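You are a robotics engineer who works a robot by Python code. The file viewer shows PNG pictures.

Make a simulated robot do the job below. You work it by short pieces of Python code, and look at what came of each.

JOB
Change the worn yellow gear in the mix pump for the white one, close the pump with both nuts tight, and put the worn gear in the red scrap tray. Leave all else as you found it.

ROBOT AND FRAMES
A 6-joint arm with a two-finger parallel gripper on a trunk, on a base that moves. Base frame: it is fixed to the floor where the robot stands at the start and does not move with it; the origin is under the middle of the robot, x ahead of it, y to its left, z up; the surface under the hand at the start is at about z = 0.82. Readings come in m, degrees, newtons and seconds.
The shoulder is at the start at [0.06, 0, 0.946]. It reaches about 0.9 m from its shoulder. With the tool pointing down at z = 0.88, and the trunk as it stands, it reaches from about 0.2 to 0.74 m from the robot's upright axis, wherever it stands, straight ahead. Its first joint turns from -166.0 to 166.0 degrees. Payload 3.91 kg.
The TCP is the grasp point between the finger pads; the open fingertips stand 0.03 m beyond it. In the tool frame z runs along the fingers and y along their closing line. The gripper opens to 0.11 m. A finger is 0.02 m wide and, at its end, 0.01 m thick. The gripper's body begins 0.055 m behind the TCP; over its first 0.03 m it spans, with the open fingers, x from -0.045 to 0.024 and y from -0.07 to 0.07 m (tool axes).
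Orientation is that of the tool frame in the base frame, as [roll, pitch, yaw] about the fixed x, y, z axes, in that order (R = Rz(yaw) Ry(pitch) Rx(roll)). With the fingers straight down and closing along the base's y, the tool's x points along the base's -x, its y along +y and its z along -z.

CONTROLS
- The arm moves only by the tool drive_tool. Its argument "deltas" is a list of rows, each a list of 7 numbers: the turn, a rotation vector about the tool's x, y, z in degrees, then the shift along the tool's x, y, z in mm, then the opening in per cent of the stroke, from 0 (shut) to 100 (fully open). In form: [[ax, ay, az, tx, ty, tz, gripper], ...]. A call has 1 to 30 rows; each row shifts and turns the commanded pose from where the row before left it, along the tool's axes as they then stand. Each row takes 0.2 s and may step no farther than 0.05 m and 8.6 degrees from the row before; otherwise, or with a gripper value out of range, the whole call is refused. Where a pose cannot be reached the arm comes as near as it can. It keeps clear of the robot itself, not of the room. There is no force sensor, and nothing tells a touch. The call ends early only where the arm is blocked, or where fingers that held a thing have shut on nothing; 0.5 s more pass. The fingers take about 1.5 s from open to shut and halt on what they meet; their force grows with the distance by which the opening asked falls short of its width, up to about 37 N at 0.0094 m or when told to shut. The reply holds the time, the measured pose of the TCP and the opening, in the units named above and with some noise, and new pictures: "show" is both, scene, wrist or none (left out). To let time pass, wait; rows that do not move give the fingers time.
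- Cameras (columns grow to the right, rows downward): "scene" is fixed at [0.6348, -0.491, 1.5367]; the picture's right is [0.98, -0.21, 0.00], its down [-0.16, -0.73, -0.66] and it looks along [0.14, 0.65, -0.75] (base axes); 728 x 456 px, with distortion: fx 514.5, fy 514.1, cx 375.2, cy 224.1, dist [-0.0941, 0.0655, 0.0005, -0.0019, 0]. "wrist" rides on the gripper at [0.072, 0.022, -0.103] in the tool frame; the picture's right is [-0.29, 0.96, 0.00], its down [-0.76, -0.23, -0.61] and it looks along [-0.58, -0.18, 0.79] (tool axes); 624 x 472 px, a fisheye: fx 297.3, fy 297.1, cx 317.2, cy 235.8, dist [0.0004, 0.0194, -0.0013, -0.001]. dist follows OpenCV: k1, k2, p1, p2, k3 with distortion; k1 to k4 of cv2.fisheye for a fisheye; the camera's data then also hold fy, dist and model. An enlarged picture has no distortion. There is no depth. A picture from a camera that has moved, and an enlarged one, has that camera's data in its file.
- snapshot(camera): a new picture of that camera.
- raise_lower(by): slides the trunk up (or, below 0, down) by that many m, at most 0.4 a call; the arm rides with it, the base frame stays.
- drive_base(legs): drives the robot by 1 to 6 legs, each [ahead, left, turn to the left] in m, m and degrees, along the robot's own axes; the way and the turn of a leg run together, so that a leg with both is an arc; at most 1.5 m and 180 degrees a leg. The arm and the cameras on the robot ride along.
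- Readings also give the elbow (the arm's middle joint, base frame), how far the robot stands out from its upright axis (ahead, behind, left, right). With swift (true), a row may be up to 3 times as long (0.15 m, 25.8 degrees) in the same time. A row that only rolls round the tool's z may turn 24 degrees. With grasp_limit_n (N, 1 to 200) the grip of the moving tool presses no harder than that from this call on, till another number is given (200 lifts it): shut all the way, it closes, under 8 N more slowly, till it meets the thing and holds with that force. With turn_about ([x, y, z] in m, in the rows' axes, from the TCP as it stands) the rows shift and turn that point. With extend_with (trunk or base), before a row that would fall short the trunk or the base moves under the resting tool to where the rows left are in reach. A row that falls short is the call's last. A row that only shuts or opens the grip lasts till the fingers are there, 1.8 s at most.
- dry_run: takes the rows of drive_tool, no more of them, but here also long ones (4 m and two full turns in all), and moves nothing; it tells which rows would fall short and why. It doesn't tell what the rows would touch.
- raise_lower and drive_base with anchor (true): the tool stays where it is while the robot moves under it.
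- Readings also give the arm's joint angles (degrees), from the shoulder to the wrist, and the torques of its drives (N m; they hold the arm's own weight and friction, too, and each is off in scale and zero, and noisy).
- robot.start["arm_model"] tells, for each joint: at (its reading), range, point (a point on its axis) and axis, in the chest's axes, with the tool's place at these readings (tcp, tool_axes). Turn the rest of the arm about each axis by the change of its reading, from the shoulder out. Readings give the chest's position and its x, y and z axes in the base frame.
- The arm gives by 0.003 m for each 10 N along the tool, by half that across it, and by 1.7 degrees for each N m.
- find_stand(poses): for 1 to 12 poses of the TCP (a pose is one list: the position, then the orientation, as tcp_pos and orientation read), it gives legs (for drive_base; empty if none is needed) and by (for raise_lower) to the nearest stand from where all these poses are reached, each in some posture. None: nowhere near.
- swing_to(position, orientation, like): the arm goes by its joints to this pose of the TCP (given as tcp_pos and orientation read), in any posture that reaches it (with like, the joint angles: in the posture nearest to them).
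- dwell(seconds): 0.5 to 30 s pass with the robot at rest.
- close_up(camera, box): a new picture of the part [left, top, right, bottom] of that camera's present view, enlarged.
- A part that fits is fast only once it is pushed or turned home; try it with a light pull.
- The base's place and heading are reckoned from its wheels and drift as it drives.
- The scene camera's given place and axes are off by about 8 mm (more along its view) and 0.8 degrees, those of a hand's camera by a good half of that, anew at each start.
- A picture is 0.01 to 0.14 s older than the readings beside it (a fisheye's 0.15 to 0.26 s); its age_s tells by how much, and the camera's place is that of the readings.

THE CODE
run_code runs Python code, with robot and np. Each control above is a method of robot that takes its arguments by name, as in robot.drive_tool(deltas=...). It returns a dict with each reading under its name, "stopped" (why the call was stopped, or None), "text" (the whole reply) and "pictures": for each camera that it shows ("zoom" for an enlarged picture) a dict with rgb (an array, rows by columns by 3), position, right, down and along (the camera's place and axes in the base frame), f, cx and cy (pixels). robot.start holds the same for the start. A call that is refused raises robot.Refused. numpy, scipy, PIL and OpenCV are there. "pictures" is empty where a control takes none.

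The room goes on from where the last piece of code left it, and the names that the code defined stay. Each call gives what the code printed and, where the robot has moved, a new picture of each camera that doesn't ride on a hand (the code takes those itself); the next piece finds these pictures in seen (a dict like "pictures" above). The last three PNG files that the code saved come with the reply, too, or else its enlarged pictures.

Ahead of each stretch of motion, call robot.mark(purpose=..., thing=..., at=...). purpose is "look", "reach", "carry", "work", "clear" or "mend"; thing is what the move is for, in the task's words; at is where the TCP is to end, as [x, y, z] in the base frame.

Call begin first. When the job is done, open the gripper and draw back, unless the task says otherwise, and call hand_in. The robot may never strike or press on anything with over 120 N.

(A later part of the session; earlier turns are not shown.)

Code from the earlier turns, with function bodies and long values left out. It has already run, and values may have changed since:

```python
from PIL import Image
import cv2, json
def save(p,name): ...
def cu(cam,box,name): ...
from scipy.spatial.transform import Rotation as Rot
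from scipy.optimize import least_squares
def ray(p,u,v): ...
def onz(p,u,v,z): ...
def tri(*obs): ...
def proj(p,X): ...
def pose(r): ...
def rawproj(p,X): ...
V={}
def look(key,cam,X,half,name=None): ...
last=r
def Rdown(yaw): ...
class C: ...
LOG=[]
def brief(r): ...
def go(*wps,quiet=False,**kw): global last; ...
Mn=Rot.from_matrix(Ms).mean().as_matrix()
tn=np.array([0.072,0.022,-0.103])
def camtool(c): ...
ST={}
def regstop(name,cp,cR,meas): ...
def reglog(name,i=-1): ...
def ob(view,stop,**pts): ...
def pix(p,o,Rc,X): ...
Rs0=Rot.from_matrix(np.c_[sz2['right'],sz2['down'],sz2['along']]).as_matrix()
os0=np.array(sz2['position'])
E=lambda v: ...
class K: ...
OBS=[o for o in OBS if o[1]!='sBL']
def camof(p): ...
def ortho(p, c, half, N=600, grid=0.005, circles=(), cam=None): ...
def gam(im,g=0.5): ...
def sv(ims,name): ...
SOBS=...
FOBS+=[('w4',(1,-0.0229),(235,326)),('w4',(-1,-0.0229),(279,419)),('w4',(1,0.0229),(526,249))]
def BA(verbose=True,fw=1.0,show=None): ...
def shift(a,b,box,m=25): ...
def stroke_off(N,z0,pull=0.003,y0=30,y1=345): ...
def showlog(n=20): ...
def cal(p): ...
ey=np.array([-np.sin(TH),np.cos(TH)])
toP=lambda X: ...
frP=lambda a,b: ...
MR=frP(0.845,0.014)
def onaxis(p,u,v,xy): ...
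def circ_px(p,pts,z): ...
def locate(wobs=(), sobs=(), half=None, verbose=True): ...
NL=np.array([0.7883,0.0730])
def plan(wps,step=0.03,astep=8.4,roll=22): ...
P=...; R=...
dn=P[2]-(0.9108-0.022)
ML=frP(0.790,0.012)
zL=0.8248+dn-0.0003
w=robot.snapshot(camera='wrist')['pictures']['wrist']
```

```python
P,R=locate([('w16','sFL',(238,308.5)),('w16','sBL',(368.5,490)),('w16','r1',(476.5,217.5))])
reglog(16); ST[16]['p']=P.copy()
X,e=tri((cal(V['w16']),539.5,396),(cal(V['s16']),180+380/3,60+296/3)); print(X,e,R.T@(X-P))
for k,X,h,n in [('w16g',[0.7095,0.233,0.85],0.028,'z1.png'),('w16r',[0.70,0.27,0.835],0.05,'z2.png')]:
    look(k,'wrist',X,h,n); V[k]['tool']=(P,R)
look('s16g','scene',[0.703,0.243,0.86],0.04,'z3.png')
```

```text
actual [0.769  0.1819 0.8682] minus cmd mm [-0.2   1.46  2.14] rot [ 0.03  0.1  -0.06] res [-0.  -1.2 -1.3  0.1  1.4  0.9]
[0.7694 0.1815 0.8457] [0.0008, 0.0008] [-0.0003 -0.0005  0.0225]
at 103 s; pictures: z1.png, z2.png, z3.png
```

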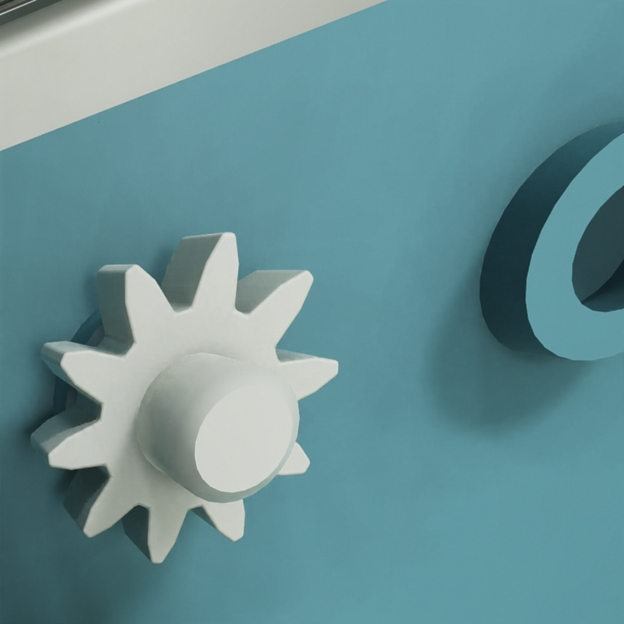

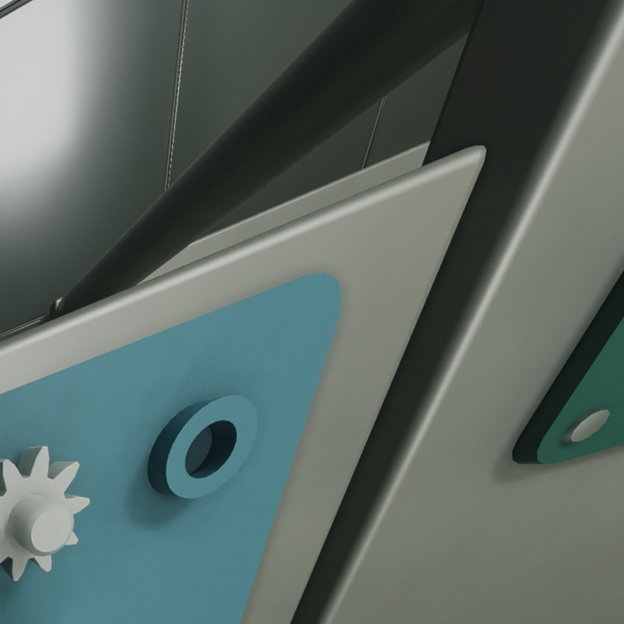

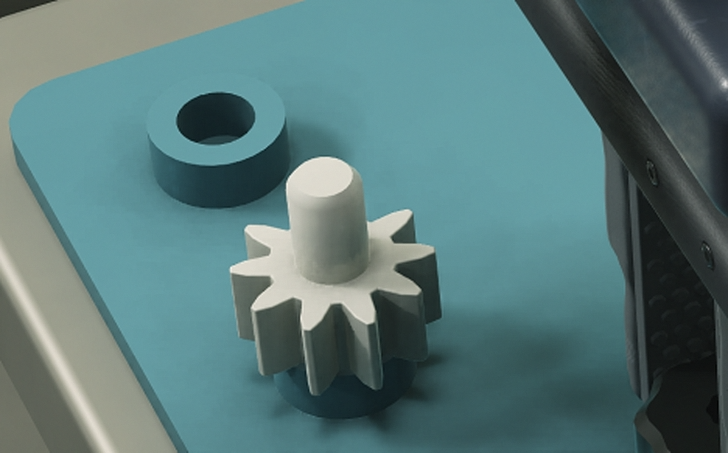

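```python
CC=((K.pts['nL']+K.pts['nR'])/2)[:2]; print(CC)
robot.mark(purpose="clear",thing="left pump nut",at=[*ML,0.90])
go(dict(g=42,n=2),dict(p=[*ML,0.90],step=0.017),quiet=True)
robot.mark(purpose="reach",thing="pump cover",at=[*CC,0.904])
go(dict(p=[*frP(0.788,-0.01),0.948],yaw=167,g=72),dict(p=[*frP(0.786,-0.12),0.955],yaw=110),dict(p=[*CC,0.935],yaw=102.3,step=0.016))
reglog(17)
look('w17','wrist',[0.795,0.04,0.87],0.07,'z1.png')
look('s17','scene',[*CC,0.88],0.06,'z2.png')
look('s17n','scene',[*frP(0.815,0.012),0.84],0.04,'z3.png')
showlog(2)
```

```text
[0.7988 0.025 ]
t 107.8 tcp [0.7989, 0.0245, 0.9386] ori [179.9, -0.4, 102.3] w 0.0792 j7 80.5 tq [0.53, -18.76, 0.2, -10.65, -0.22, -0.02, -0.23] | cmd [0.7988 0.0249 0.935 ] 102.3 stopped None
104.6 [0.7692 0.1804 0.9   ] 192.3 42 [ 0.4 -0.8  1.5] [ 1.1 -0.1  1.2] [-0.26, -20.25, -0.82, -9.07, 0.07, 0.38, 0.05] [-22.3, 33.6, 0.0, 79.3, 0.1, 67.1, 9.9] [0.2716, -0.0, 0.9467]
107.8 [0.7988 0.0249 0.935 ] 102.3 72 [ 0.1 -0.4  3.6] [-0.2  1.2  3. ] [0.53, -18.76, 0.2, -10.65, -0.22, -0.02, -0.23] [-3.0, 30.4, 0.0, 77.6, 0.4, 72.1, 80.5] [0.2716, -0.0004, 0.9468]
at 108 s; pictures: scene, z1.png, z2.png, z3.png
```

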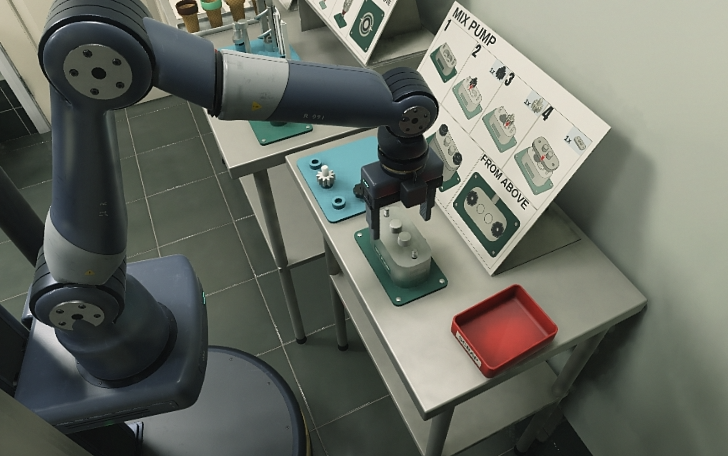

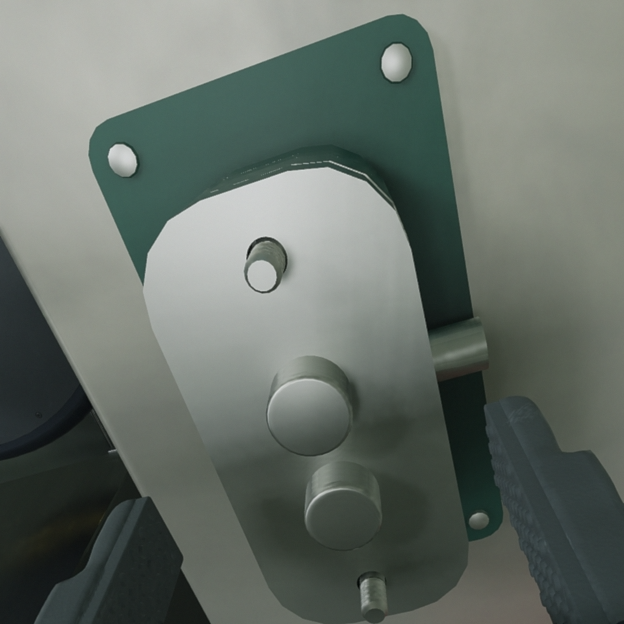

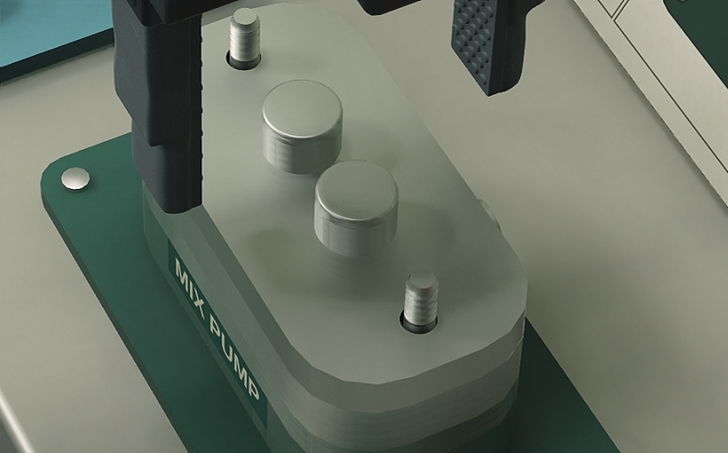

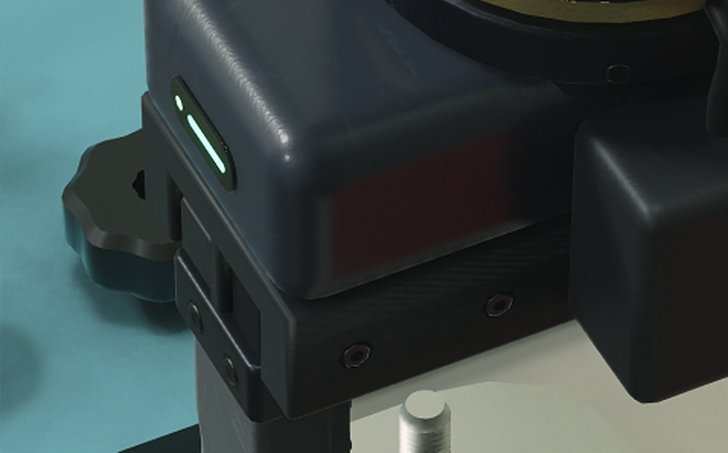

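```python
ST[17]['p']=ST[17]['p']+[0,0,0.003]; ST[14]['p']=ST[14]['p']+[0,0,-0.0006]
ob('w17',17,sFL=(123,160.5),sBL=(396.5,62.5),sBR=(479,521),stL=(262,276),stR=(375,615))
ob('s17','s',sFL=(75.5,178),stL=(245,16),stR=(423,282))
ob('s11','s',stR=(356,257))
ob('s16','s',stL=(522,335),r1=(101.5,268.5))
ob('w16',16,sFL=(238,308.5),sBL=(368.5,490),r1=(476.5,217.5))
ob('w16g',16,gt=(237.5,441)); ob('w16r',16,r3=(211,450),gt=(51,528))
ob('s16g','s',gt=(324,176.5),r3=(216,118))
ob('w14',14,sBL=(108.5,76),sFL=(99,362),nL=(189.5,376),bR=(483,388))
SOBS+=[('s14',14,(-1,-0.0229),(169,93)),('s14',14,(1,-0.0229),(235,39)),('s17',17,(-1,0.0396),(488,96)),('s17',17,(1,0.0396),(451,44))]
BA()
CC=((K.pts['stL']+K.pts['stR'])/2)[:2]; d=K.pts['stL']-K.pts['stR']; print(CC,np.degrees(np.arctan2(d[1],d[0])))
print('edges',[toP(onz(cal(V['w17']),*q,0.8822))-toP(CC) for q in [(156,340),(266,586),(412,250),(467,555),(262,180)]])
c=onz(cal(V['s17']),379,384,0.8822); print('cover underside',onaxis(V['s17'],378,413,c))
```

```text
cost 99.73303587517516 mount [ 0.0022  0.0034 -0.001 ] [-0.0643 -0.1551 -0.4489] sd [0.0003 0.0003 0.0008] scene [ 0.0105  0.0037 -0.0143] [-0.1761  0.6441 -0.8518] 
off [-0.0001 -0.0003 -0.0001] [0.0436 0.0151 0.0459] 0.009631227877104442 0.030012655189687897 0.0009623817458137472
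1 [ 0.704  -0.0148  1.0315] [ 0.0008  0.     -0.0005] [-0.112  -0.1146 -0.0937]
2 [ 0.7548 -0.019   1.0076] [-0.0001 -0.0008 -0.0003] [-0.0498 -0.0409  0.0452]
3 [ 0.8033 -0.0228  0.9849] [ 0.0004 -0.0005  0.    ] [-0.0215  0.0049  0.0912]
4 [ 0.8086 -0.023   0.9287] [-0.0002 -0.0004  0.0003] [-0.1074  0.1466 -0.0817]
12 [0.8221 0.1942 0.8862] [-0.0004  0.0003  0.0002] [-0.0443 -0.1169  0.0644]
14 [0.7885 0.073  0.9474] [ 0.     -0.0001  0.0001] [ 0.1204 -0.0282  0.0661]
16 [0.7692 0.1818 0.8683] [0.0002 0.0002 0.0003] [-0.0352  0.0402 -0.1042]
17 [0.7979 0.0259 0.9378] [-0.0008  0.0013 -0.0001] [0.2935 0.124  0.0587]
bL [0.7958 0.04   0.8972] [0.0003 0.0003 0.0008]
bR [0.8024 0.0101 0.8974] [0.0003 0.0003 0.0008]
gt [0.7085 0.2285 0.8711] [0.0004 0.0006 0.0012]
nL [0.7883 0.0728 0.9044] [0.0003 0.0003 0.0008]
nR [ 0.8095 -0.023   0.9048] [0.0003 0.0003 0.0008]
r1 [0.7215 0.1697 0.8359] [0.0003 0.0003 0.0009]
r3 [0.6957 0.291  0.8325] [0.0005 0.002  0.0024]
sBL [0.8224 0.1064 0.8261] [0.0003 0.0003 0.0009]
sBR [ 0.8542 -0.0401  0.8265] [0.0004 0.0004 0.001 ]
sFL [0.744  0.0896 0.8258] [0.0003 0.0003 0.0008]
sFR [ 0.7761 -0.0573  0.8264] [0.0004 0.0004 0.001 ]
stL [0.7887 0.0724 0.8999] [0.0003 0.0003 0.0008]
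stR [ 0.8096 -0.023   0.8992] [0.0003 0.0004 0.0008]
('w1m', 'gt', array([-2.5,  2.4]))
('w17', 'sFL', array([-2.4, -0.6]))
('w17', 'sBL', array([-1.3, -2.2]))
('w17', 'sBR', array([ 1.6, -0.2]))
('w17', 'stL', array([-2.1, -0.3]))
('w16', 'sBL', array([-1.7,  0.4]))
('w16r', 'gt', array([-2. ,  2.5]))
('f1', 1, -0.055, array([-0. , -1.7]))
('s4', 1, -0.0229, array([-2.3, -1.3]))
('s3f', -1, -0.0329, array([1.8, 0.3]))
('s3f', 1, -0.0329, array([0.4, 1.9]))
('s2f', 1, 0.055, array([ 1.1, -4.8]))
('s17', -1, 0.0396, array([-3.3, -4.1]))
('s17', 1, 0.0396, array([-2.8, -2.7]))
[0.7992 0.0247] 102.33838070223113
edges [array([-0.0328,  0.0389]), array([-0.0335, -0.0417]), array([0.032, 0.041]), array([ 0.03  , -0.0475]), array([0.0041, 0.0634])]
cover underside (array([ 0.795 , -0.0389,  0.8701]), array([ 0.0002, -0.0001]))
at 108 s; pictures: none, as the robot has not moved
```

```python
def settle(t=0.5):
    global last
    r=robot.dwell(seconds=t); w=robot.snapshot(camera='wrist')['pictures']['wrist']; r['pictures']={'wrist':w}; last=r
    LOG.append((C.p.copy(),C.yaw,C.g,{k:v for k,v in r.items() if k not in('pictures','text')},{k:v for k,v in w.items() if k!='rgb'}))
def blob(p,u,v,rad,thr=None):
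    g=cv2.cvtColor(np.asarray(p['rgb']).astype(np.uint8),cv2.COLOR_RGB2HSV).astype(float)
    red=np.asarray(p['rgb'])[...,0].astype(float)
    yy,xx=np.mgrid[:red.shape[0],:red.shape[1]]; m=np.hypot(xx-u,yy-v)<rad; ring=(np.hypot(xx-u,yy-v)<rad+2)&~m
    t=thr or np.median(red[ring])+25; k=m&(red>t); return np.array([xx[k].mean(),yy[k].mean()])
def dirs(p,names):
    out=[]
    for n in names:
        o,Rc=K.S[17][0]+K.S[17][1]@K.t,K.S[17][1]@K.M; uv=blob(p,*pix(p,o,Rc,K.pts[n]),25); out.append((uv-[p['cx'],p['cy']])/p['f']*800)
    return np.array(out)
a=look('wx','wrist',[0.795,0.04,0.87],0.07); print(dirs(a,['sFL','sBL'])-dirs(V['w17'],['sFL','sBL']))
settle()
a=look('w17b','wrist',[0.795,0.04,0.87],0.07,'z1.png'); print(dirs(a,['sFL','sBL'])-dirs(V['w17'],['sFL','sBL']))
b=look('s17b','scene',[0.7988,0.025,0.88],0.06,'z2.png'); print(shift(V['s17'],b,(450,30,520,100)))
showlog(2)
```

```text
[[ 0.0202  0.0203]
 [-0.0408  0.0345]]
[[ -9.9701  -5.9512]
 [ -6.4455 -11.2673]]
(np.float64(-0.711034744977951), np.float64(-1.7038896083831787), np.float32(0.9907796))
107.8 [0.7988 0.0249 0.935 ] 102.3 72 [ 0.1 -0.4  3.6] [-0.2  1.2  3. ] [0.53, -18.76, 0.2, -10.65, -0.22, -0.02, -0.23] [-3.0, 30.4, 0.0, 77.6, 0.4, 72.1, 80.5] [0.2716, -0.0004, 0.9468]
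108.3 [0.7988 0.0249 0.935 ] 102.3 72 [ 0.  -0.2  3.9] [-0.3  1.4  3.3] [1.21, -19.12, -1.37, -9.61, -0.05, 0.19, -0.22] [-3.0, 30.3, 0.0, 77.6, 0.3, 72.1, 80.5] [0.2716, -0.0004, 0.9468]
at 108 s; pictures: scene, z1.png, z2.png
```

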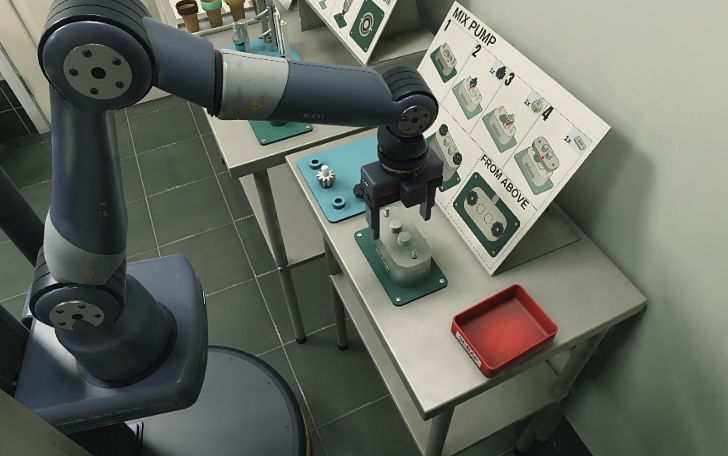

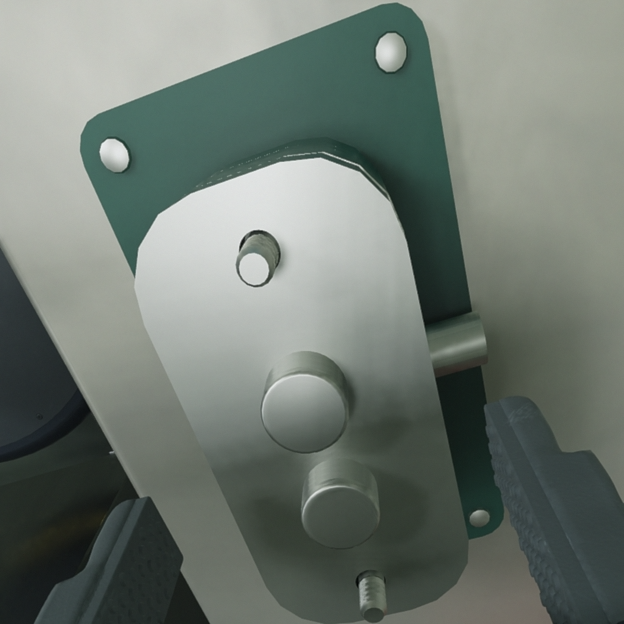

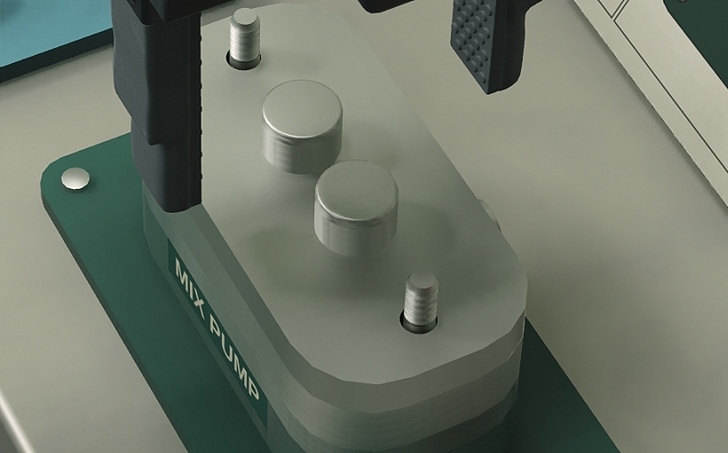

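```python
def BA(verbose=True,fw=1.0,show=None,showstops=None):
    names=sorted({o[1] for o in OBS}); stops=[s for s in ST if any(V[o[0]]['stop']==s for o in OBS) or any(o[1]==s for o in SOBS)]
    X0=[]
    for n in names:
        X0+=list(K.pts[n] if n in K.pts else tri(*[(V[v],*uv) for v,k,uv in OBS if k==n])[0])
    def unpack(x):
        t=tn+x[0:3]; M=E(x[3:6])@Mn; so=os0+x[6:9]; sR=E(x[9:12])@Rs0; off=x[12:18]; hw=0.01+x[18]; zt=0.03+x[19]; gy=x[20]
        S={}
        for i,s in enumerate(stops):
            d=x[21+6*i:27+6*i]; S[s]=(ST[s]['p']+off[:3]+d[:3],E(off[3:]+d[3:])@ST[s]['R'],d)
        pts=dict(zip(names,x[21+6*len(stops):].reshape(-1,3)))
        return t,M,so,sR,off,hw,zt,gy,S,pts
    def res(x,ret=False):
        t,M,so,sR,off,hw,zt,gy,S,pts=unpack(x); out=[];lab=[]
        for v,k,uv in OBS:
            s=V[v]['stop']
            o,Rc=(so,sR) if s=='s' else (S[s][0]+S[s][1]@t,S[s][1]@M)
            e=pix(V[v],o,Rc,pts[k])-uv; out+=list(e/1.0); lab.append((v,k,e.round(1)))
        for v,(sx,y),uv in FOBS:
            e=pix(V[v],t,M,[sx*hw,y+np.sign(y)*gy,zt])-uv; out+=list(fw*e/2); lab.append((v,sx,y,e.round(1)))
        for v,s,(sx,y),uv in SOBS:
            e=pix(V[v],so,sR,S[s][0]+S[s][1]@np.array([sx*hw,y+np.sign(y)*gy,zt]))-uv; out+=list(fw*e/2); lab.append((v,sx,y,e.round(1)))
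        out+=list(x[0:3]/0.004)+list(x[3:6]/0.008)+list(x[6:9]/0.012)+list(x[9:12]/0.015)+list(off[:3]/0.001)+list(off[3:]/0.002)+[x[18]/0.001,x[19]/0.0007,x[20]/0.001]
        for s in stops:
            P,R,d=S[s]; k=ST[s].get('loose',1); out+=list(d[:3]/0.001/k)+list(d[3:]/0.003/k)
            for mp,mR in ST[s]['meas']:
                out+=list((P-mp)/0.0008/k)+list(Rot.from_matrix(R@mR.T).as_rotvec()/0.002/k)
        return lab if ret else np.array(out)
    x=np.r_[np.zeros(21+6*len(stops)),X0]
    s=least_squares(res,x,x_scale=0.001); cov=np.linalg.inv(s.jac.T@s.jac); sd=np.sqrt(np.diag(cov))
    K.t,K.M,K.so,K.sR,K.off,K.hw,K.zt,K.gy,K.S,K.pts=unpack(s.x)
    print('cost',s.cost,'mount',s.x[:3],np.degrees(s.x[3:6]),'sd',sd[:3],'scene',s.x[6:9],np.degrees(s.x[9:12]),'\noff',K.off[:3],np.degrees(K.off[3:]),K.hw,K.zt,K.gy)
    for q in stops:
        if showstops is None or q in showstops: print(q,K.S[q][0],K.S[q][2][:3],np.degrees(K.S[q][2][3:]))
    for i,n in enumerate(names):
        if show is None or n in show: print(n,K.pts[n],sd[21+6*len(stops)+3*i:][:3])
    if verbose:
        for l in res(s.x,True):
            if np.abs(l[-1]).max()>1.5: print(l)
for s in (1,2,3,4,12,14,16,17):
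    ST[f'{s}w']=dict(ST[s],loose=3)
    for v in V.values():
        if v.get('stop')==s: v['stop']=f'{s}w'
SOBS=[o for o in SOBS if o[0]!='s17' and not(o[0]=='s2f' and o[2][0]==1)]
reglog('17b'); ST['17b']['p']=ST['17b']['p']+[0,0,0.003]
ob('w17b','17b',sFL=(115,155),sBL=(391,51.5),sBR=(479.5,518.5),stL=(254,269),stR=(374,615))
SOBS+=[('s17b','17b',(-1,0.0396),(487,94)),('s17b','17b',(1,0.0396),(450,42))]
BA()
CC=((K.pts['stL']+K.pts['stR'])/2)[:2]; d=K.pts['stL']-K.pts['stR']; print(CC,np.degrees(np.arctan2(d[1],d[0])))
print('edges',[toP(onz(cal(V['w17b']),*q,0.8822))-toP(CC) for q in [(148,337),(264,586),(408,242),(467,555)]])
```

```text
cost 56.58128451506276 mount [ 0.0019  0.0036 -0.0006] [-0.0229 -0.1146 -0.3417] sd [0.0005 0.0004 0.0009] scene [ 0.0103  0.0024 -0.0129] [-0.1311  0.774  -1.0035] 
off [ 0.0001 -0.0003  0.    ] [0.073  0.042  0.0689] 0.009652766450813746 0.029977869771974162 0.0008758910897070603
2 [ 0.7549 -0.0189  1.0076] [-0.0001 -0.0006 -0.0004] [-0.0458 -0.0344  0.0865]
3 [ 0.8034 -0.0227  0.9853] [ 0.0003 -0.0004  0.0003] [ 0.0137 -0.0034  0.1195]
4 [ 0.809  -0.0228  0.9282] [ 0.     -0.0001 -0.0004] [-0.1408  0.1717 -0.1577]
14 [0.7888 0.0732 0.9475] [0.0002 0.0002 0.0001] [ 0.1954 -0.0549  0.0957]
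1w [ 0.7045 -0.0147  1.0316] [ 0.0011  0.0002 -0.0005] [-0.0254 -0.023  -0.1497]
2w [ 0.7545 -0.0188  1.0084] [-0.0006 -0.0005  0.0004] [-0.0642 -0.232   0.0017]
3w [ 0.8037 -0.023   0.9852] [ 0.0006 -0.0008  0.0002] [0.0181 0.0496 0.0981]
4w [ 0.8089 -0.023   0.9292] [-0.     -0.0003  0.0006] [-0.1294  0.1926 -0.0986]
12w [0.8217 0.1949 0.8872] [-0.0009  0.0011  0.001 ] [-0.0645 -0.1856  0.2904]
14w [0.7885 0.0729 0.9474] [-0.0001 -0.0001 -0.    ] [ 0.1857 -0.1068  0.1286]
16w [0.7692 0.1822 0.8685] [0.0001 0.0006 0.0003] [-0.2703 -0.0265 -0.2964]
17w [0.7979 0.0268 0.9398] [-0.001   0.0022  0.0017] [0.2705 0.084  0.3094]
17b [0.7987 0.0251 0.9379] [-0.0002  0.0004 -0.0001] [ 0.1505  0.0431 -0.0205]
bL [0.7959 0.0399 0.8972] [0.0003 0.0004 0.0009]
bR [0.8025 0.0101 0.8973] [0.0003 0.0004 0.0008]
gt [0.7089 0.229  0.8715] [0.0007 0.0012 0.0015]
nL [0.7886 0.0728 0.9046] [0.0003 0.0004 0.0008]
nR [ 0.8095 -0.0232  0.9047] [0.0003 0.0004 0.0008]
r1 [0.7215 0.1701 0.8363] [0.0005 0.0007 0.0011]
r3 [0.6961 0.2892 0.8351] [0.0008 0.0027 0.003 ]
sBL [0.8224 0.1069 0.8261] [0.0004 0.0005 0.001 ]
sBR [ 0.8543 -0.0403  0.8262] [0.0005 0.0005 0.0011]
sFL [0.744  0.0899 0.8259] [0.0004 0.0004 0.001 ]
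sFR [ 0.776  -0.0572  0.8261] [0.0005 0.0005 0.0011]
stL [0.7888 0.0726 0.8998] [0.0003 0.0004 0.0008]
stR [ 0.8096 -0.0235  0.8995] [0.0003 0.0004 0.0008]
('s17', 'stR', array([-0.1, -1.6]))
('w16r', 'gt', array([-2.1,  2.6]))
('s4', -1, -0.0229, array([2. , 1.1]))
('s2f', -1, 0.055, array([-1.6,  0.4]))
[0.7992 0.0246] 102.23814800993226
edges [array([-0.0335,  0.039 ]), array([-0.0336, -0.0425]), array([0.0322, 0.0416]), array([ 0.0304, -0.0487])]
at 108 s; pictures: none, as the robot has not moved
```

```python
C.p[2]+=0.003
CG=np.array([0.7990,0.0245])
go(dict(p=[*CG,0.910],step=0.014),dict(p=[*CG,0.9030],step=0.004),dict(g=0,n=2))
reglog(18)
look('w18','wrist',[0.795,0.04,0.87],0.07,'z1.png')
look('s18','scene',[0.7988,0.025,0.88],0.06,'z2.png')
look('w18h','wrist',K.pts['stL']-[0,0,0.01],0.02,'z3.png')
showlog(1)
```

```text
t 110.5 tcp [0.7984, 0.0241, 0.9032] ori [-179.9, -0.3, 102.4] w 0.0638 j7 80.3 tq [0.44, -19.53, -0.86, -11.52, 0.08, -0.44, -0.14] | cmd [0.799  0.0245 0.903 ] 102.3 stopped None
110.5 [0.799  0.0245 0.903 ] 102.3 0 [-0.6 -0.4  0.2] [ 0.9 -0.5 -1.3] [0.44, -19.53, -0.86, -11.52, 0.08, -0.44, -0.14] [-2.9, 33.0, 0.0, 80.3, 0.3, 66.9, 80.3] [0.2714, -0.0005, 0.9467]
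at 111 s; pictures: scene, z1.png, z2.png, z3.png
```

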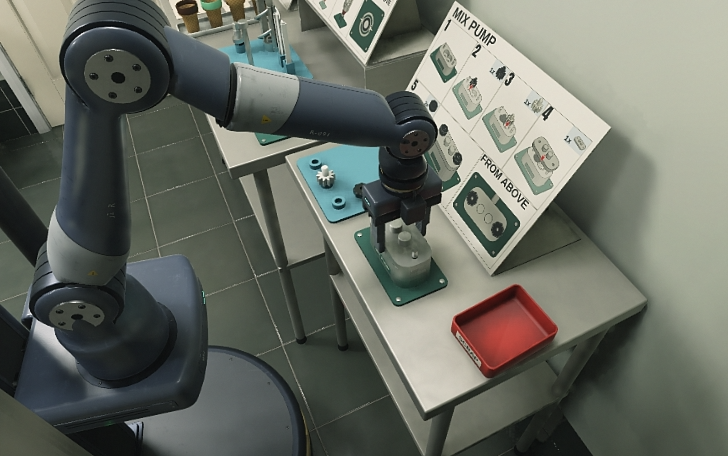

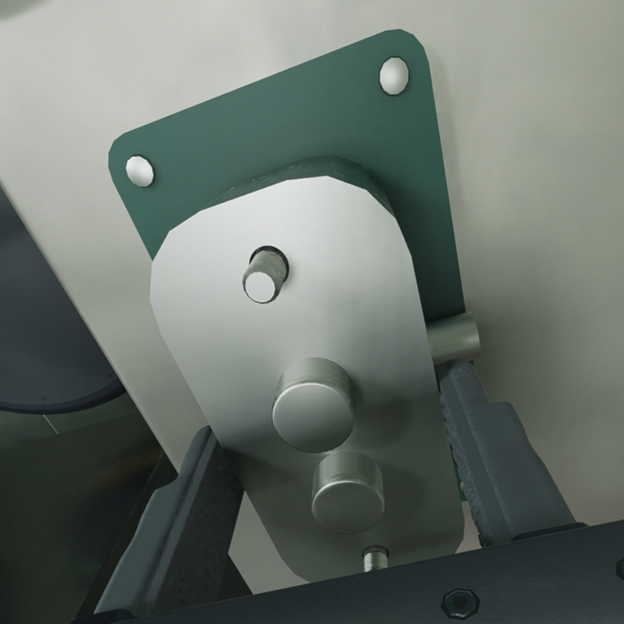

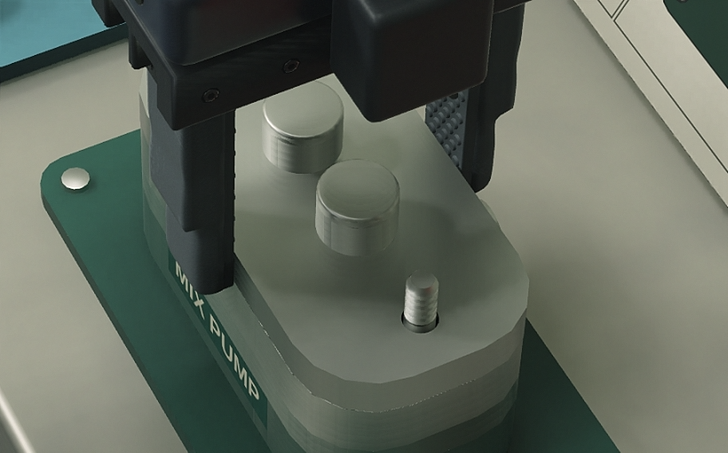

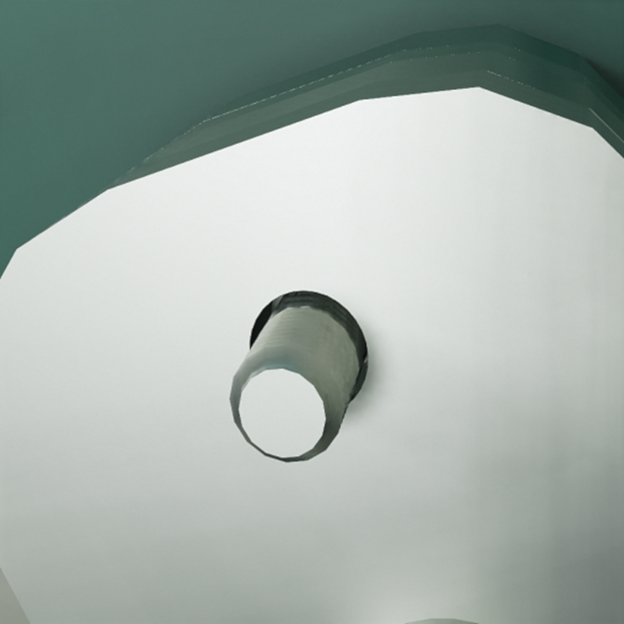

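```python
MC=frP(0.827,0.102); print(MC)
robot.mark(purpose="carry",thing="pump cover to the blue mat",at=[*MC,0.858])
go(dict(p=[*CG,0.938],step=0.006),dict(p=[*CG,0.955],step=0.017))
look('s19','scene',[0.7988,0.025,0.89],0.06,'z2.png')
look('w19','wrist',[0.795,0.04,0.89],0.07,'z1.png')
```

```text
[0.7861 0.2762]
t 112.4 tcp [0.7988, 0.025, 0.9547] ori [-179.9, -0.2, 102.4] w 0.0637 j7 80.5 tq [0.48, -23.19, -0.58, -13.21, -0.05, 0.25, -0.26] | cmd [0.799  0.0245 0.955 ] 102.3 stopped None
at 112 s; pictures: scene, z2.png, z1.png
```

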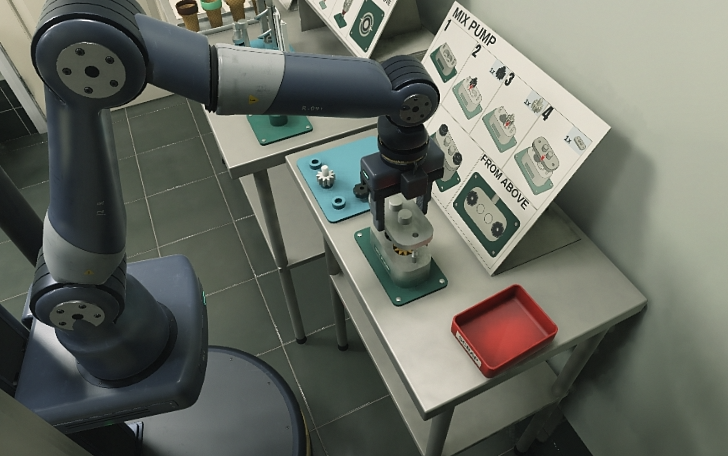

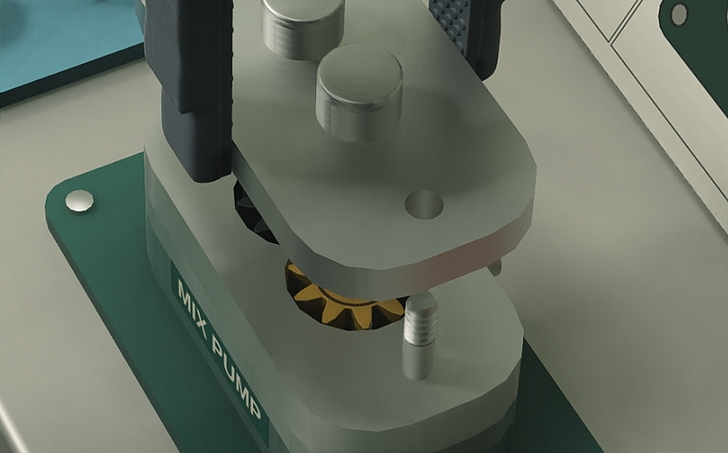

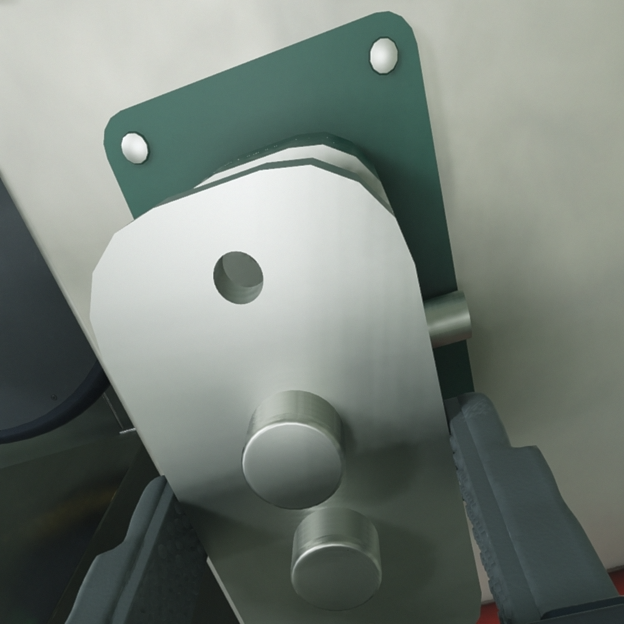

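```python
MC=frP(0.827,0.103)
go(dict(p=[*frP(0.815,0.02),0.95]),dict(p=[*frP(0.826,0.09),0.915],step=0.027),dict(p=[*MC,0.895]),dict(p=[*MC,0.865],step=0.015),dict(p=[*MC,0.857],step=0.003),dict(n=1))
look('s20','scene',[*MC,0.84],0.07,'z2.png')
look('w20','wrist',[*(MC+0.015*ey),0.83],0.07,'z1.png')
look('s20p','scene',[0.7988,0.022,0.875],0.035,'z3.png')
showlog(1)
```

```text
t 115.7 tcp [0.7864, 0.2775, 0.8575] ori [180.0, -0.1, 102.5] w 0.0637 j7 108.8 tq [0.65, -23.98, -0.57, -11.33, -0.06, 0.22, -0.05] | cmd [0.7859 0.2772 0.857 ] 102.3 stopped None
115.7 [0.7859 0.2772 0.857 ] 102.3 0 [0.5 0.3 0.5] [ 0.2  0.6 -0.5] [0.65, -23.98, -0.57, -11.33, -0.06, 0.22, -0.05] [-31.3, 45.0, 0.0, 68.3, 0.2, 66.5, 108.8] [0.2717, 0.0003, 0.9469]
at 116 s; pictures: scene, z2.png, z1.png, z3.png
```

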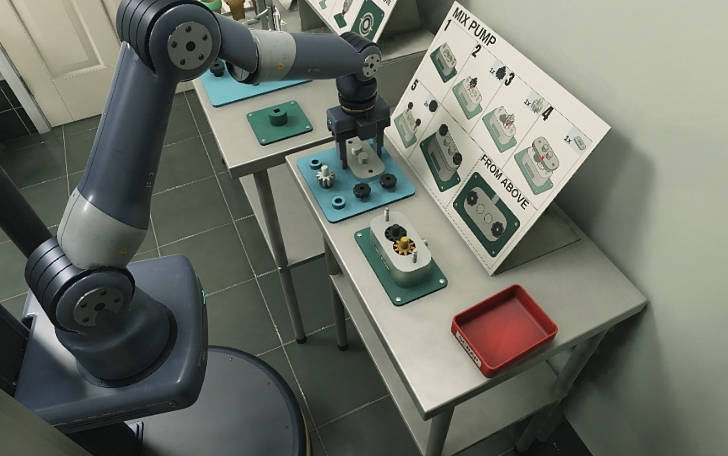

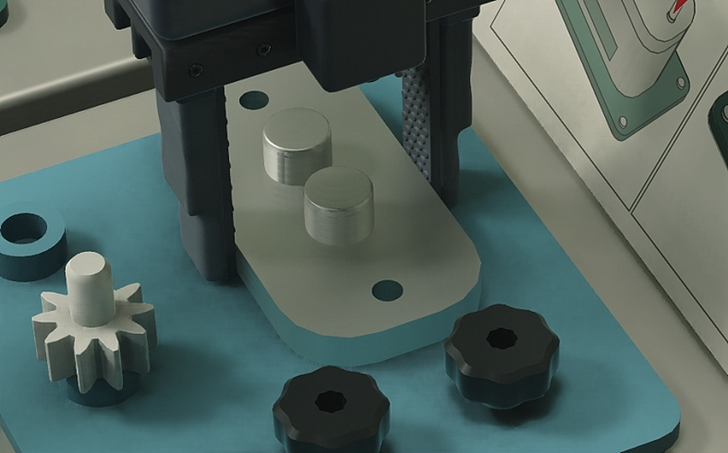

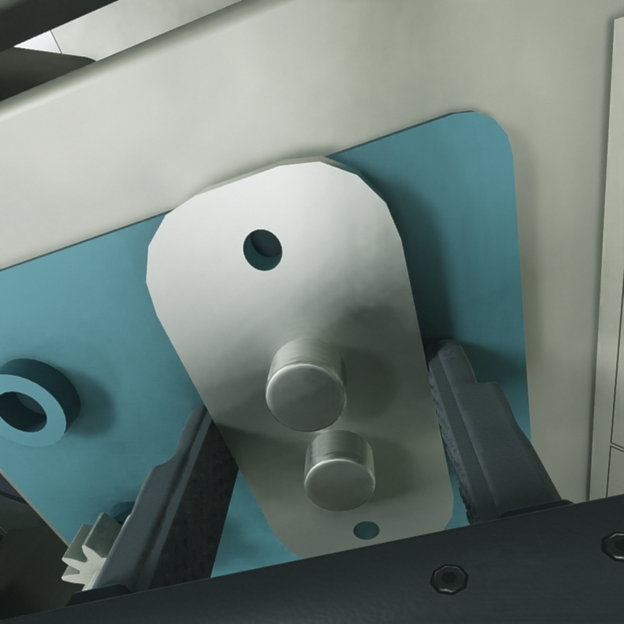

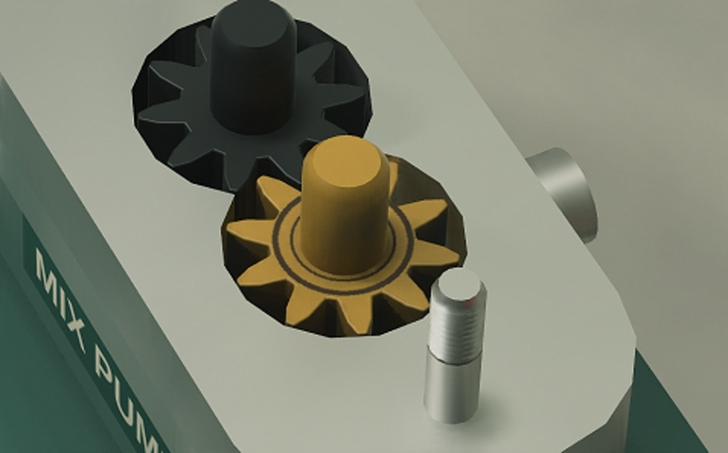

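```python
reglog(20)
look('s20n','scene',[*frP(0.817,0.012),0.845],0.035)
GY=CC-0.01525*ey; GB=CC+0.01525*ey; print(GY,GB)
print('yellow top',onaxis(V['s20p'],346.5,161,GY))
robot.mark(purpose="clear",thing="pump cover",at=[*MC,0.90])
go(dict(g=72,n=2),dict(p=[*MC,0.895],step=0.02),quiet=True)
robot.mark(purpose="reach",thing="worn yellow gear",at=[*GY,0.904])
go(dict(p=[*frP(0.818,0.05),0.945],g=50),dict(p=[*frP(0.788,-0.14),0.958],g=30,step=0.04),dict(p=[*GY,0.94],step=0.015),dict(n=2))
reglog(21)
look('w21','wrist',[0.797,0.035,0.87],0.075,'z1.png')
look('w21g','wrist',[0.80,0.02,0.875],0.035,'z2.png')
look('s21','scene',[0.802,0.01,0.895],0.04,'z3.png')
showlog(1)
```

```text
[0.8025 0.0097] [0.796  0.0395]
yellow top (array([0.8022, 0.0097, 0.8906]), array([-0.0002,  0.0001]))
t 119.7 tcp [0.8016, 0.0091, 0.9371] ori [-179.9, -0.1, 102.5] w 0.0327 j7 78.6 tq [0.4, -19.38, -0.5, -10.93, -0.24, 0.26, -0.06] | cmd [0.8025 0.0097 0.94  ] 102.3 stopped None
119.7 [0.8025 0.0097 0.94  ] 102.3 30 [-0.9 -0.6 -2.9] [ 0.6  2.3 -3.5] [0.4, -19.38, -0.5, -10.93, -0.24, 0.26, -0.06] [-1.2, 30.8, 0.0, 76.8, 0.1, 72.5, 78.6] [0.2716, -0.0004, 0.9468]
at 120 s; pictures: scene, z1.png, z2.png, z3.png
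```

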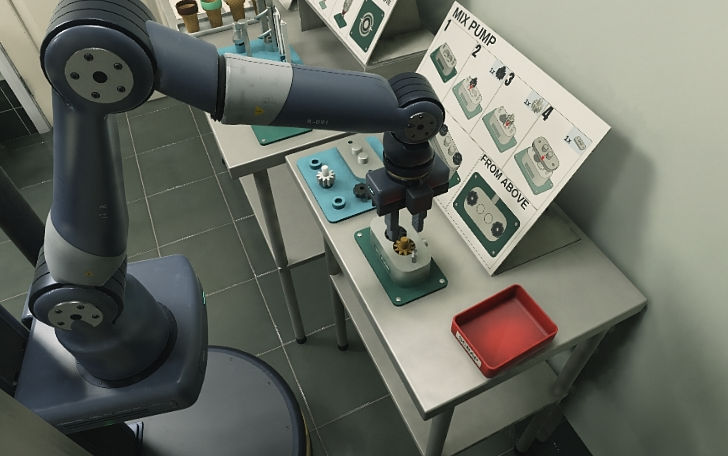

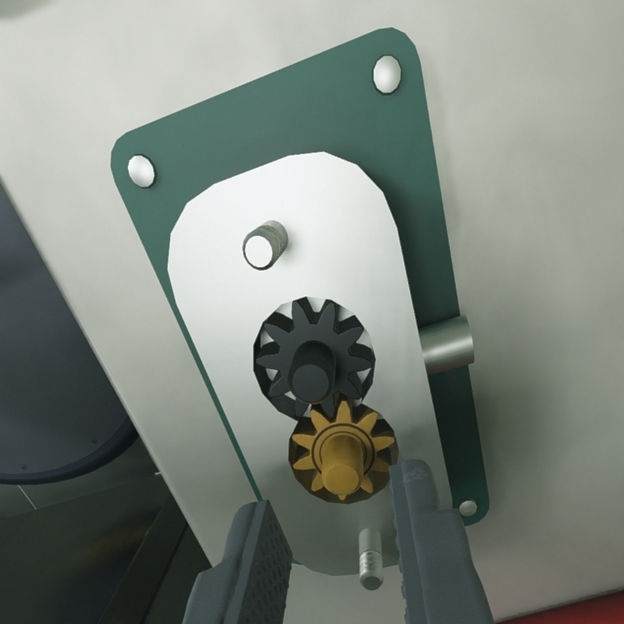

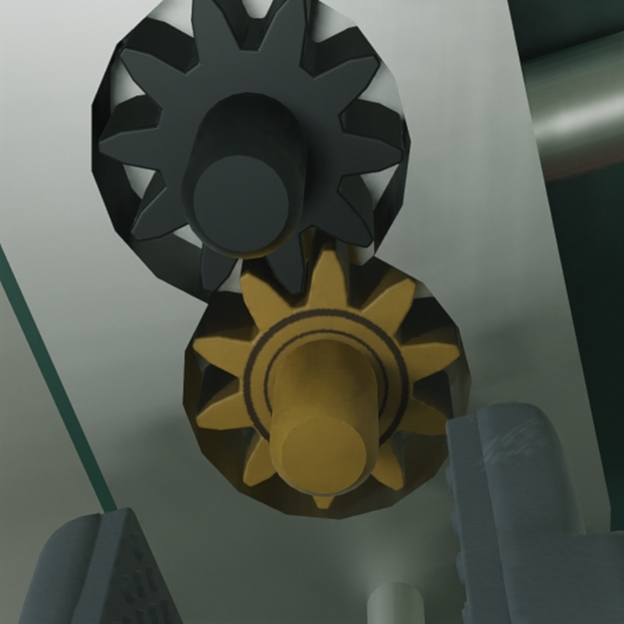

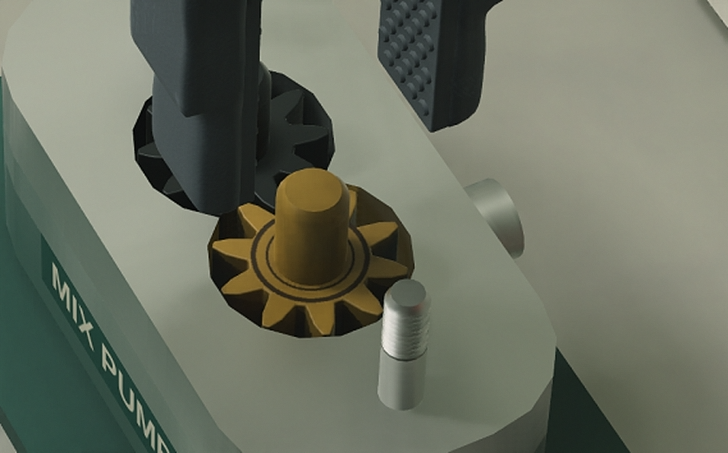

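```python
ST[21]['p']=ST[21]['p']+[0,0,-0.003]
ob('w21',21,sFL=(141.5,171),sBL=(387,74.5),sBR=(468,508.5),stL=(258.5,250.5),stR=(371.5,583),yt=(342,479),bt=(310,383))
ob('w21g',21,yt=(324,453.5),bt=(241,202.5))
ob('s21','s',yt=(313,190),stR=(408,293)); ob('s20p','s',yt=(346.5,161),stR=(460,283.5),bt=(253,22))
ob('w18',18,sFL=(140,171),sBL=(394.5,76),stL=(259.5,287))
SOBS+=[('s21',21,(-1,0.01635),(429,132)),('s21',21,(1,0.01635),(378,56))]
BA(showstops=[18,21,'17b'])
CC=((K.pts['stL']+K.pts['stR']+K.pts['nL']+K.pts['nR'])/4)[:2]; print(CC,[(k,toP(K.pts[k])-toP(CC)) for k in ('yt','bt','stL','stR','nL','nR','bL','bR')])
sv([gam(ortho(V[v],[*CC,0.8695],0.04,600),0.7) for v in ('w21g','s20p')],'z1.png')
print(tri((cal(V['w21g']),197,422),(cal(V['s21']),222,288)),tri((cal(V['w21g']),458,352),(cal(V['s21']),397,224)))
```

```text
cost 78.11700093399519 mount [ 0.0019  0.0036 -0.0006] [ 0.0149 -0.0868 -0.3819] sd [0.0004 0.0004 0.0009] scene [ 0.0101  0.0021 -0.0135] [-0.0918  0.7453 -0.988 ] 
off [ 0.0001 -0.0002 -0.0001] [0.0974 0.0581 0.0841] 0.009659073149658264 0.029977076840181603 0.0009381354603619523
17b [0.7988 0.0254 0.9376] [-0.0001  0.0007 -0.0004] [ 0.1278  0.0194 -0.0287]
18 [0.7997 0.0241 0.9021] [ 0.0007 -0.0002 -0.0008] [0.1451 0.0583 0.0076]
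21 [0.8017 0.0096 0.9379] [-0.0008  0.0001  0.0009] [0.0233 0.0768 0.0979]
bL [0.7959 0.0403 0.897 ] [0.0003 0.0003 0.0008]
bR [0.8025 0.0104 0.897 ] [0.0003 0.0003 0.0008]
bt [0.7961 0.0405 0.8894] [0.0003 0.0003 0.0008]
gt [0.7088 0.2292 0.8715] [0.0006 0.0012 0.0015]
nL [0.7886 0.0732 0.9044] [0.0003 0.0004 0.0008]
nR [ 0.8096 -0.0228  0.9044] [0.0003 0.0003 0.0008]
r1 [0.7215 0.1704 0.8362] [0.0005 0.0006 0.0011]
r3 [0.6961 0.2891 0.8354] [0.0008 0.0027 0.003 ]
sBL [0.8224 0.1073 0.8259] [0.0004 0.0004 0.001 ]
sBR [ 0.8544 -0.0398  0.8257] [0.0004 0.0005 0.001 ]
sFL [0.744  0.0902 0.8257] [0.0004 0.0004 0.0009]
sFR [ 0.7761 -0.0569  0.8257] [0.0004 0.0005 0.001 ]
stL [0.7888 0.0731 0.8995] [0.0003 0.0003 0.0008]
stR [ 0.8097 -0.0228  0.8992] [0.0003 0.0003 0.0008]
yt [0.8025 0.0109 0.8893] [0.0003 0.0003 0.0008]
('s17', 'stR', array([-0.2, -2.7]))
('w16r', 'gt', array([-2.1,  2.6]))
('s4', -1, -0.0229, array([1.8, 0.9]))
('s21', 1, 0.01635, array([-3.4,  0.4]))
[0.7992 0.0251] [('yt', array([ 0.0002, -0.0147])), ('bt', array([0.0003, 0.0156])), ('stL', array([0.0001, 0.0491])), ('stR', array([ 0.0001, -0.0491])), ('nL', array([-0.0001,  0.0492])), ('nR', array([-0.0001, -0.0491])), ('bL', array([0.0001, 0.0155])), ('bR', array([ 0.0001, -0.0151]))]
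(array([0.7854, 0.0073, 0.8709]), [0.0001, 0.0001]) (array([0.8197, 0.0143, 0.8705]), [0.0001, 0.0001])
at 120 s; pictures: z1.png
```

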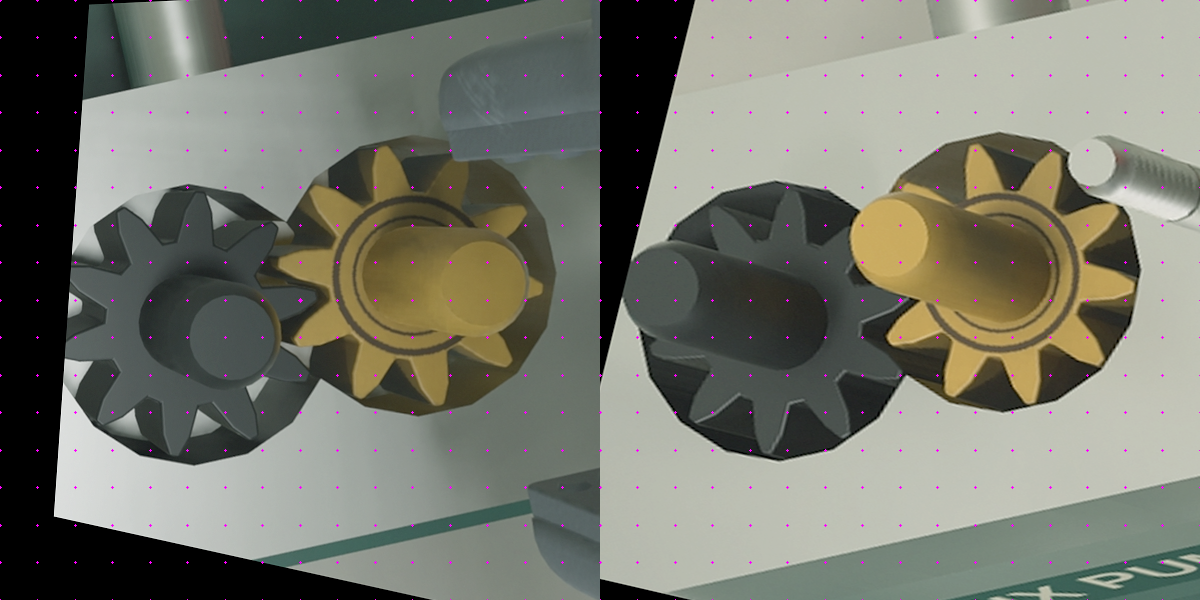

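```python
C.p=K.S[21][0].copy(); GYs=np.array([0.8025,0.0106])
go(dict(p=[*GYs,0.912],step=0.013),dict(p=[*GYs,0.904],step=0.004,g=24),dict(g=0,n=2))
reglog(22)
look('w22','wrist',[0.797,0.035,0.87],0.075)
look('w22g','wrist',[0.80,0.02,0.875],0.035,'z1.png')
TR=np.array([0.912,-0.153])
robot.mark(purpose="carry",thing="worn yellow gear to the red scrap tray",at=[*TR,0.89])
go(dict(p=[*GYs,0.934],step=0.006),dict(p=[*GYs,0.975],step=0.021),dict(n=1))
reglog(23)
look('w23','wrist',[0.80,0.02,0.91],0.05,'z2.png')
look('s23','scene',[0.802,0.01,0.905],0.05,'z3.png')
showlog(2)
```

```text
t 121.7 tcp [0.8019, 0.0104, 0.9049] ori [-179.8, 0.0, 102.5] w 0.0116 j7 78.9 tq [1.47, -19.13, -1.17, -10.01, -0.01, 0.24, -0.18] | cmd [0.8025 0.0106 0.904 ] 102.3 stopped None
t 123.8 tcp [0.8025, 0.0105, 0.9755] ori [-179.8, 0.0, 102.5] w 0.0116 j7 78.9 tq [0.58, -18.81, -1.28, -10.6, -0.08, 0.1, -0.31] | cmd [0.8025 0.0106 0.975 ] 102.3 stopped None
121.7 [0.8025 0.0106 0.904 ] 102.3 0 [-0.6 -0.2  0.9] [-0.2  1.7 -1. ] [1.47, -19.13, -1.17, -10.01, -0.01, 0.24, -0.18] [-1.4, 33.1, 0.0, 79.5, 0.0, 67.5, 78.9] [0.2716, -0.0004, 0.9468]
123.8 [0.8025 0.0106 0.975 ] 102.3 0 [ 0.  -0.1  0.5] [-1.   1.5 -0.6] [0.58, -18.81, -1.28, -10.6, -0.08, 0.1, -0.31] [-1.4, 28.8, 0.0, 73.0, 0.0, 78.3, 78.9] [0.2716, -0.0004, 0.9467]
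at 124 s; pictures: scene, z1.png, z2.png, z3.png
```

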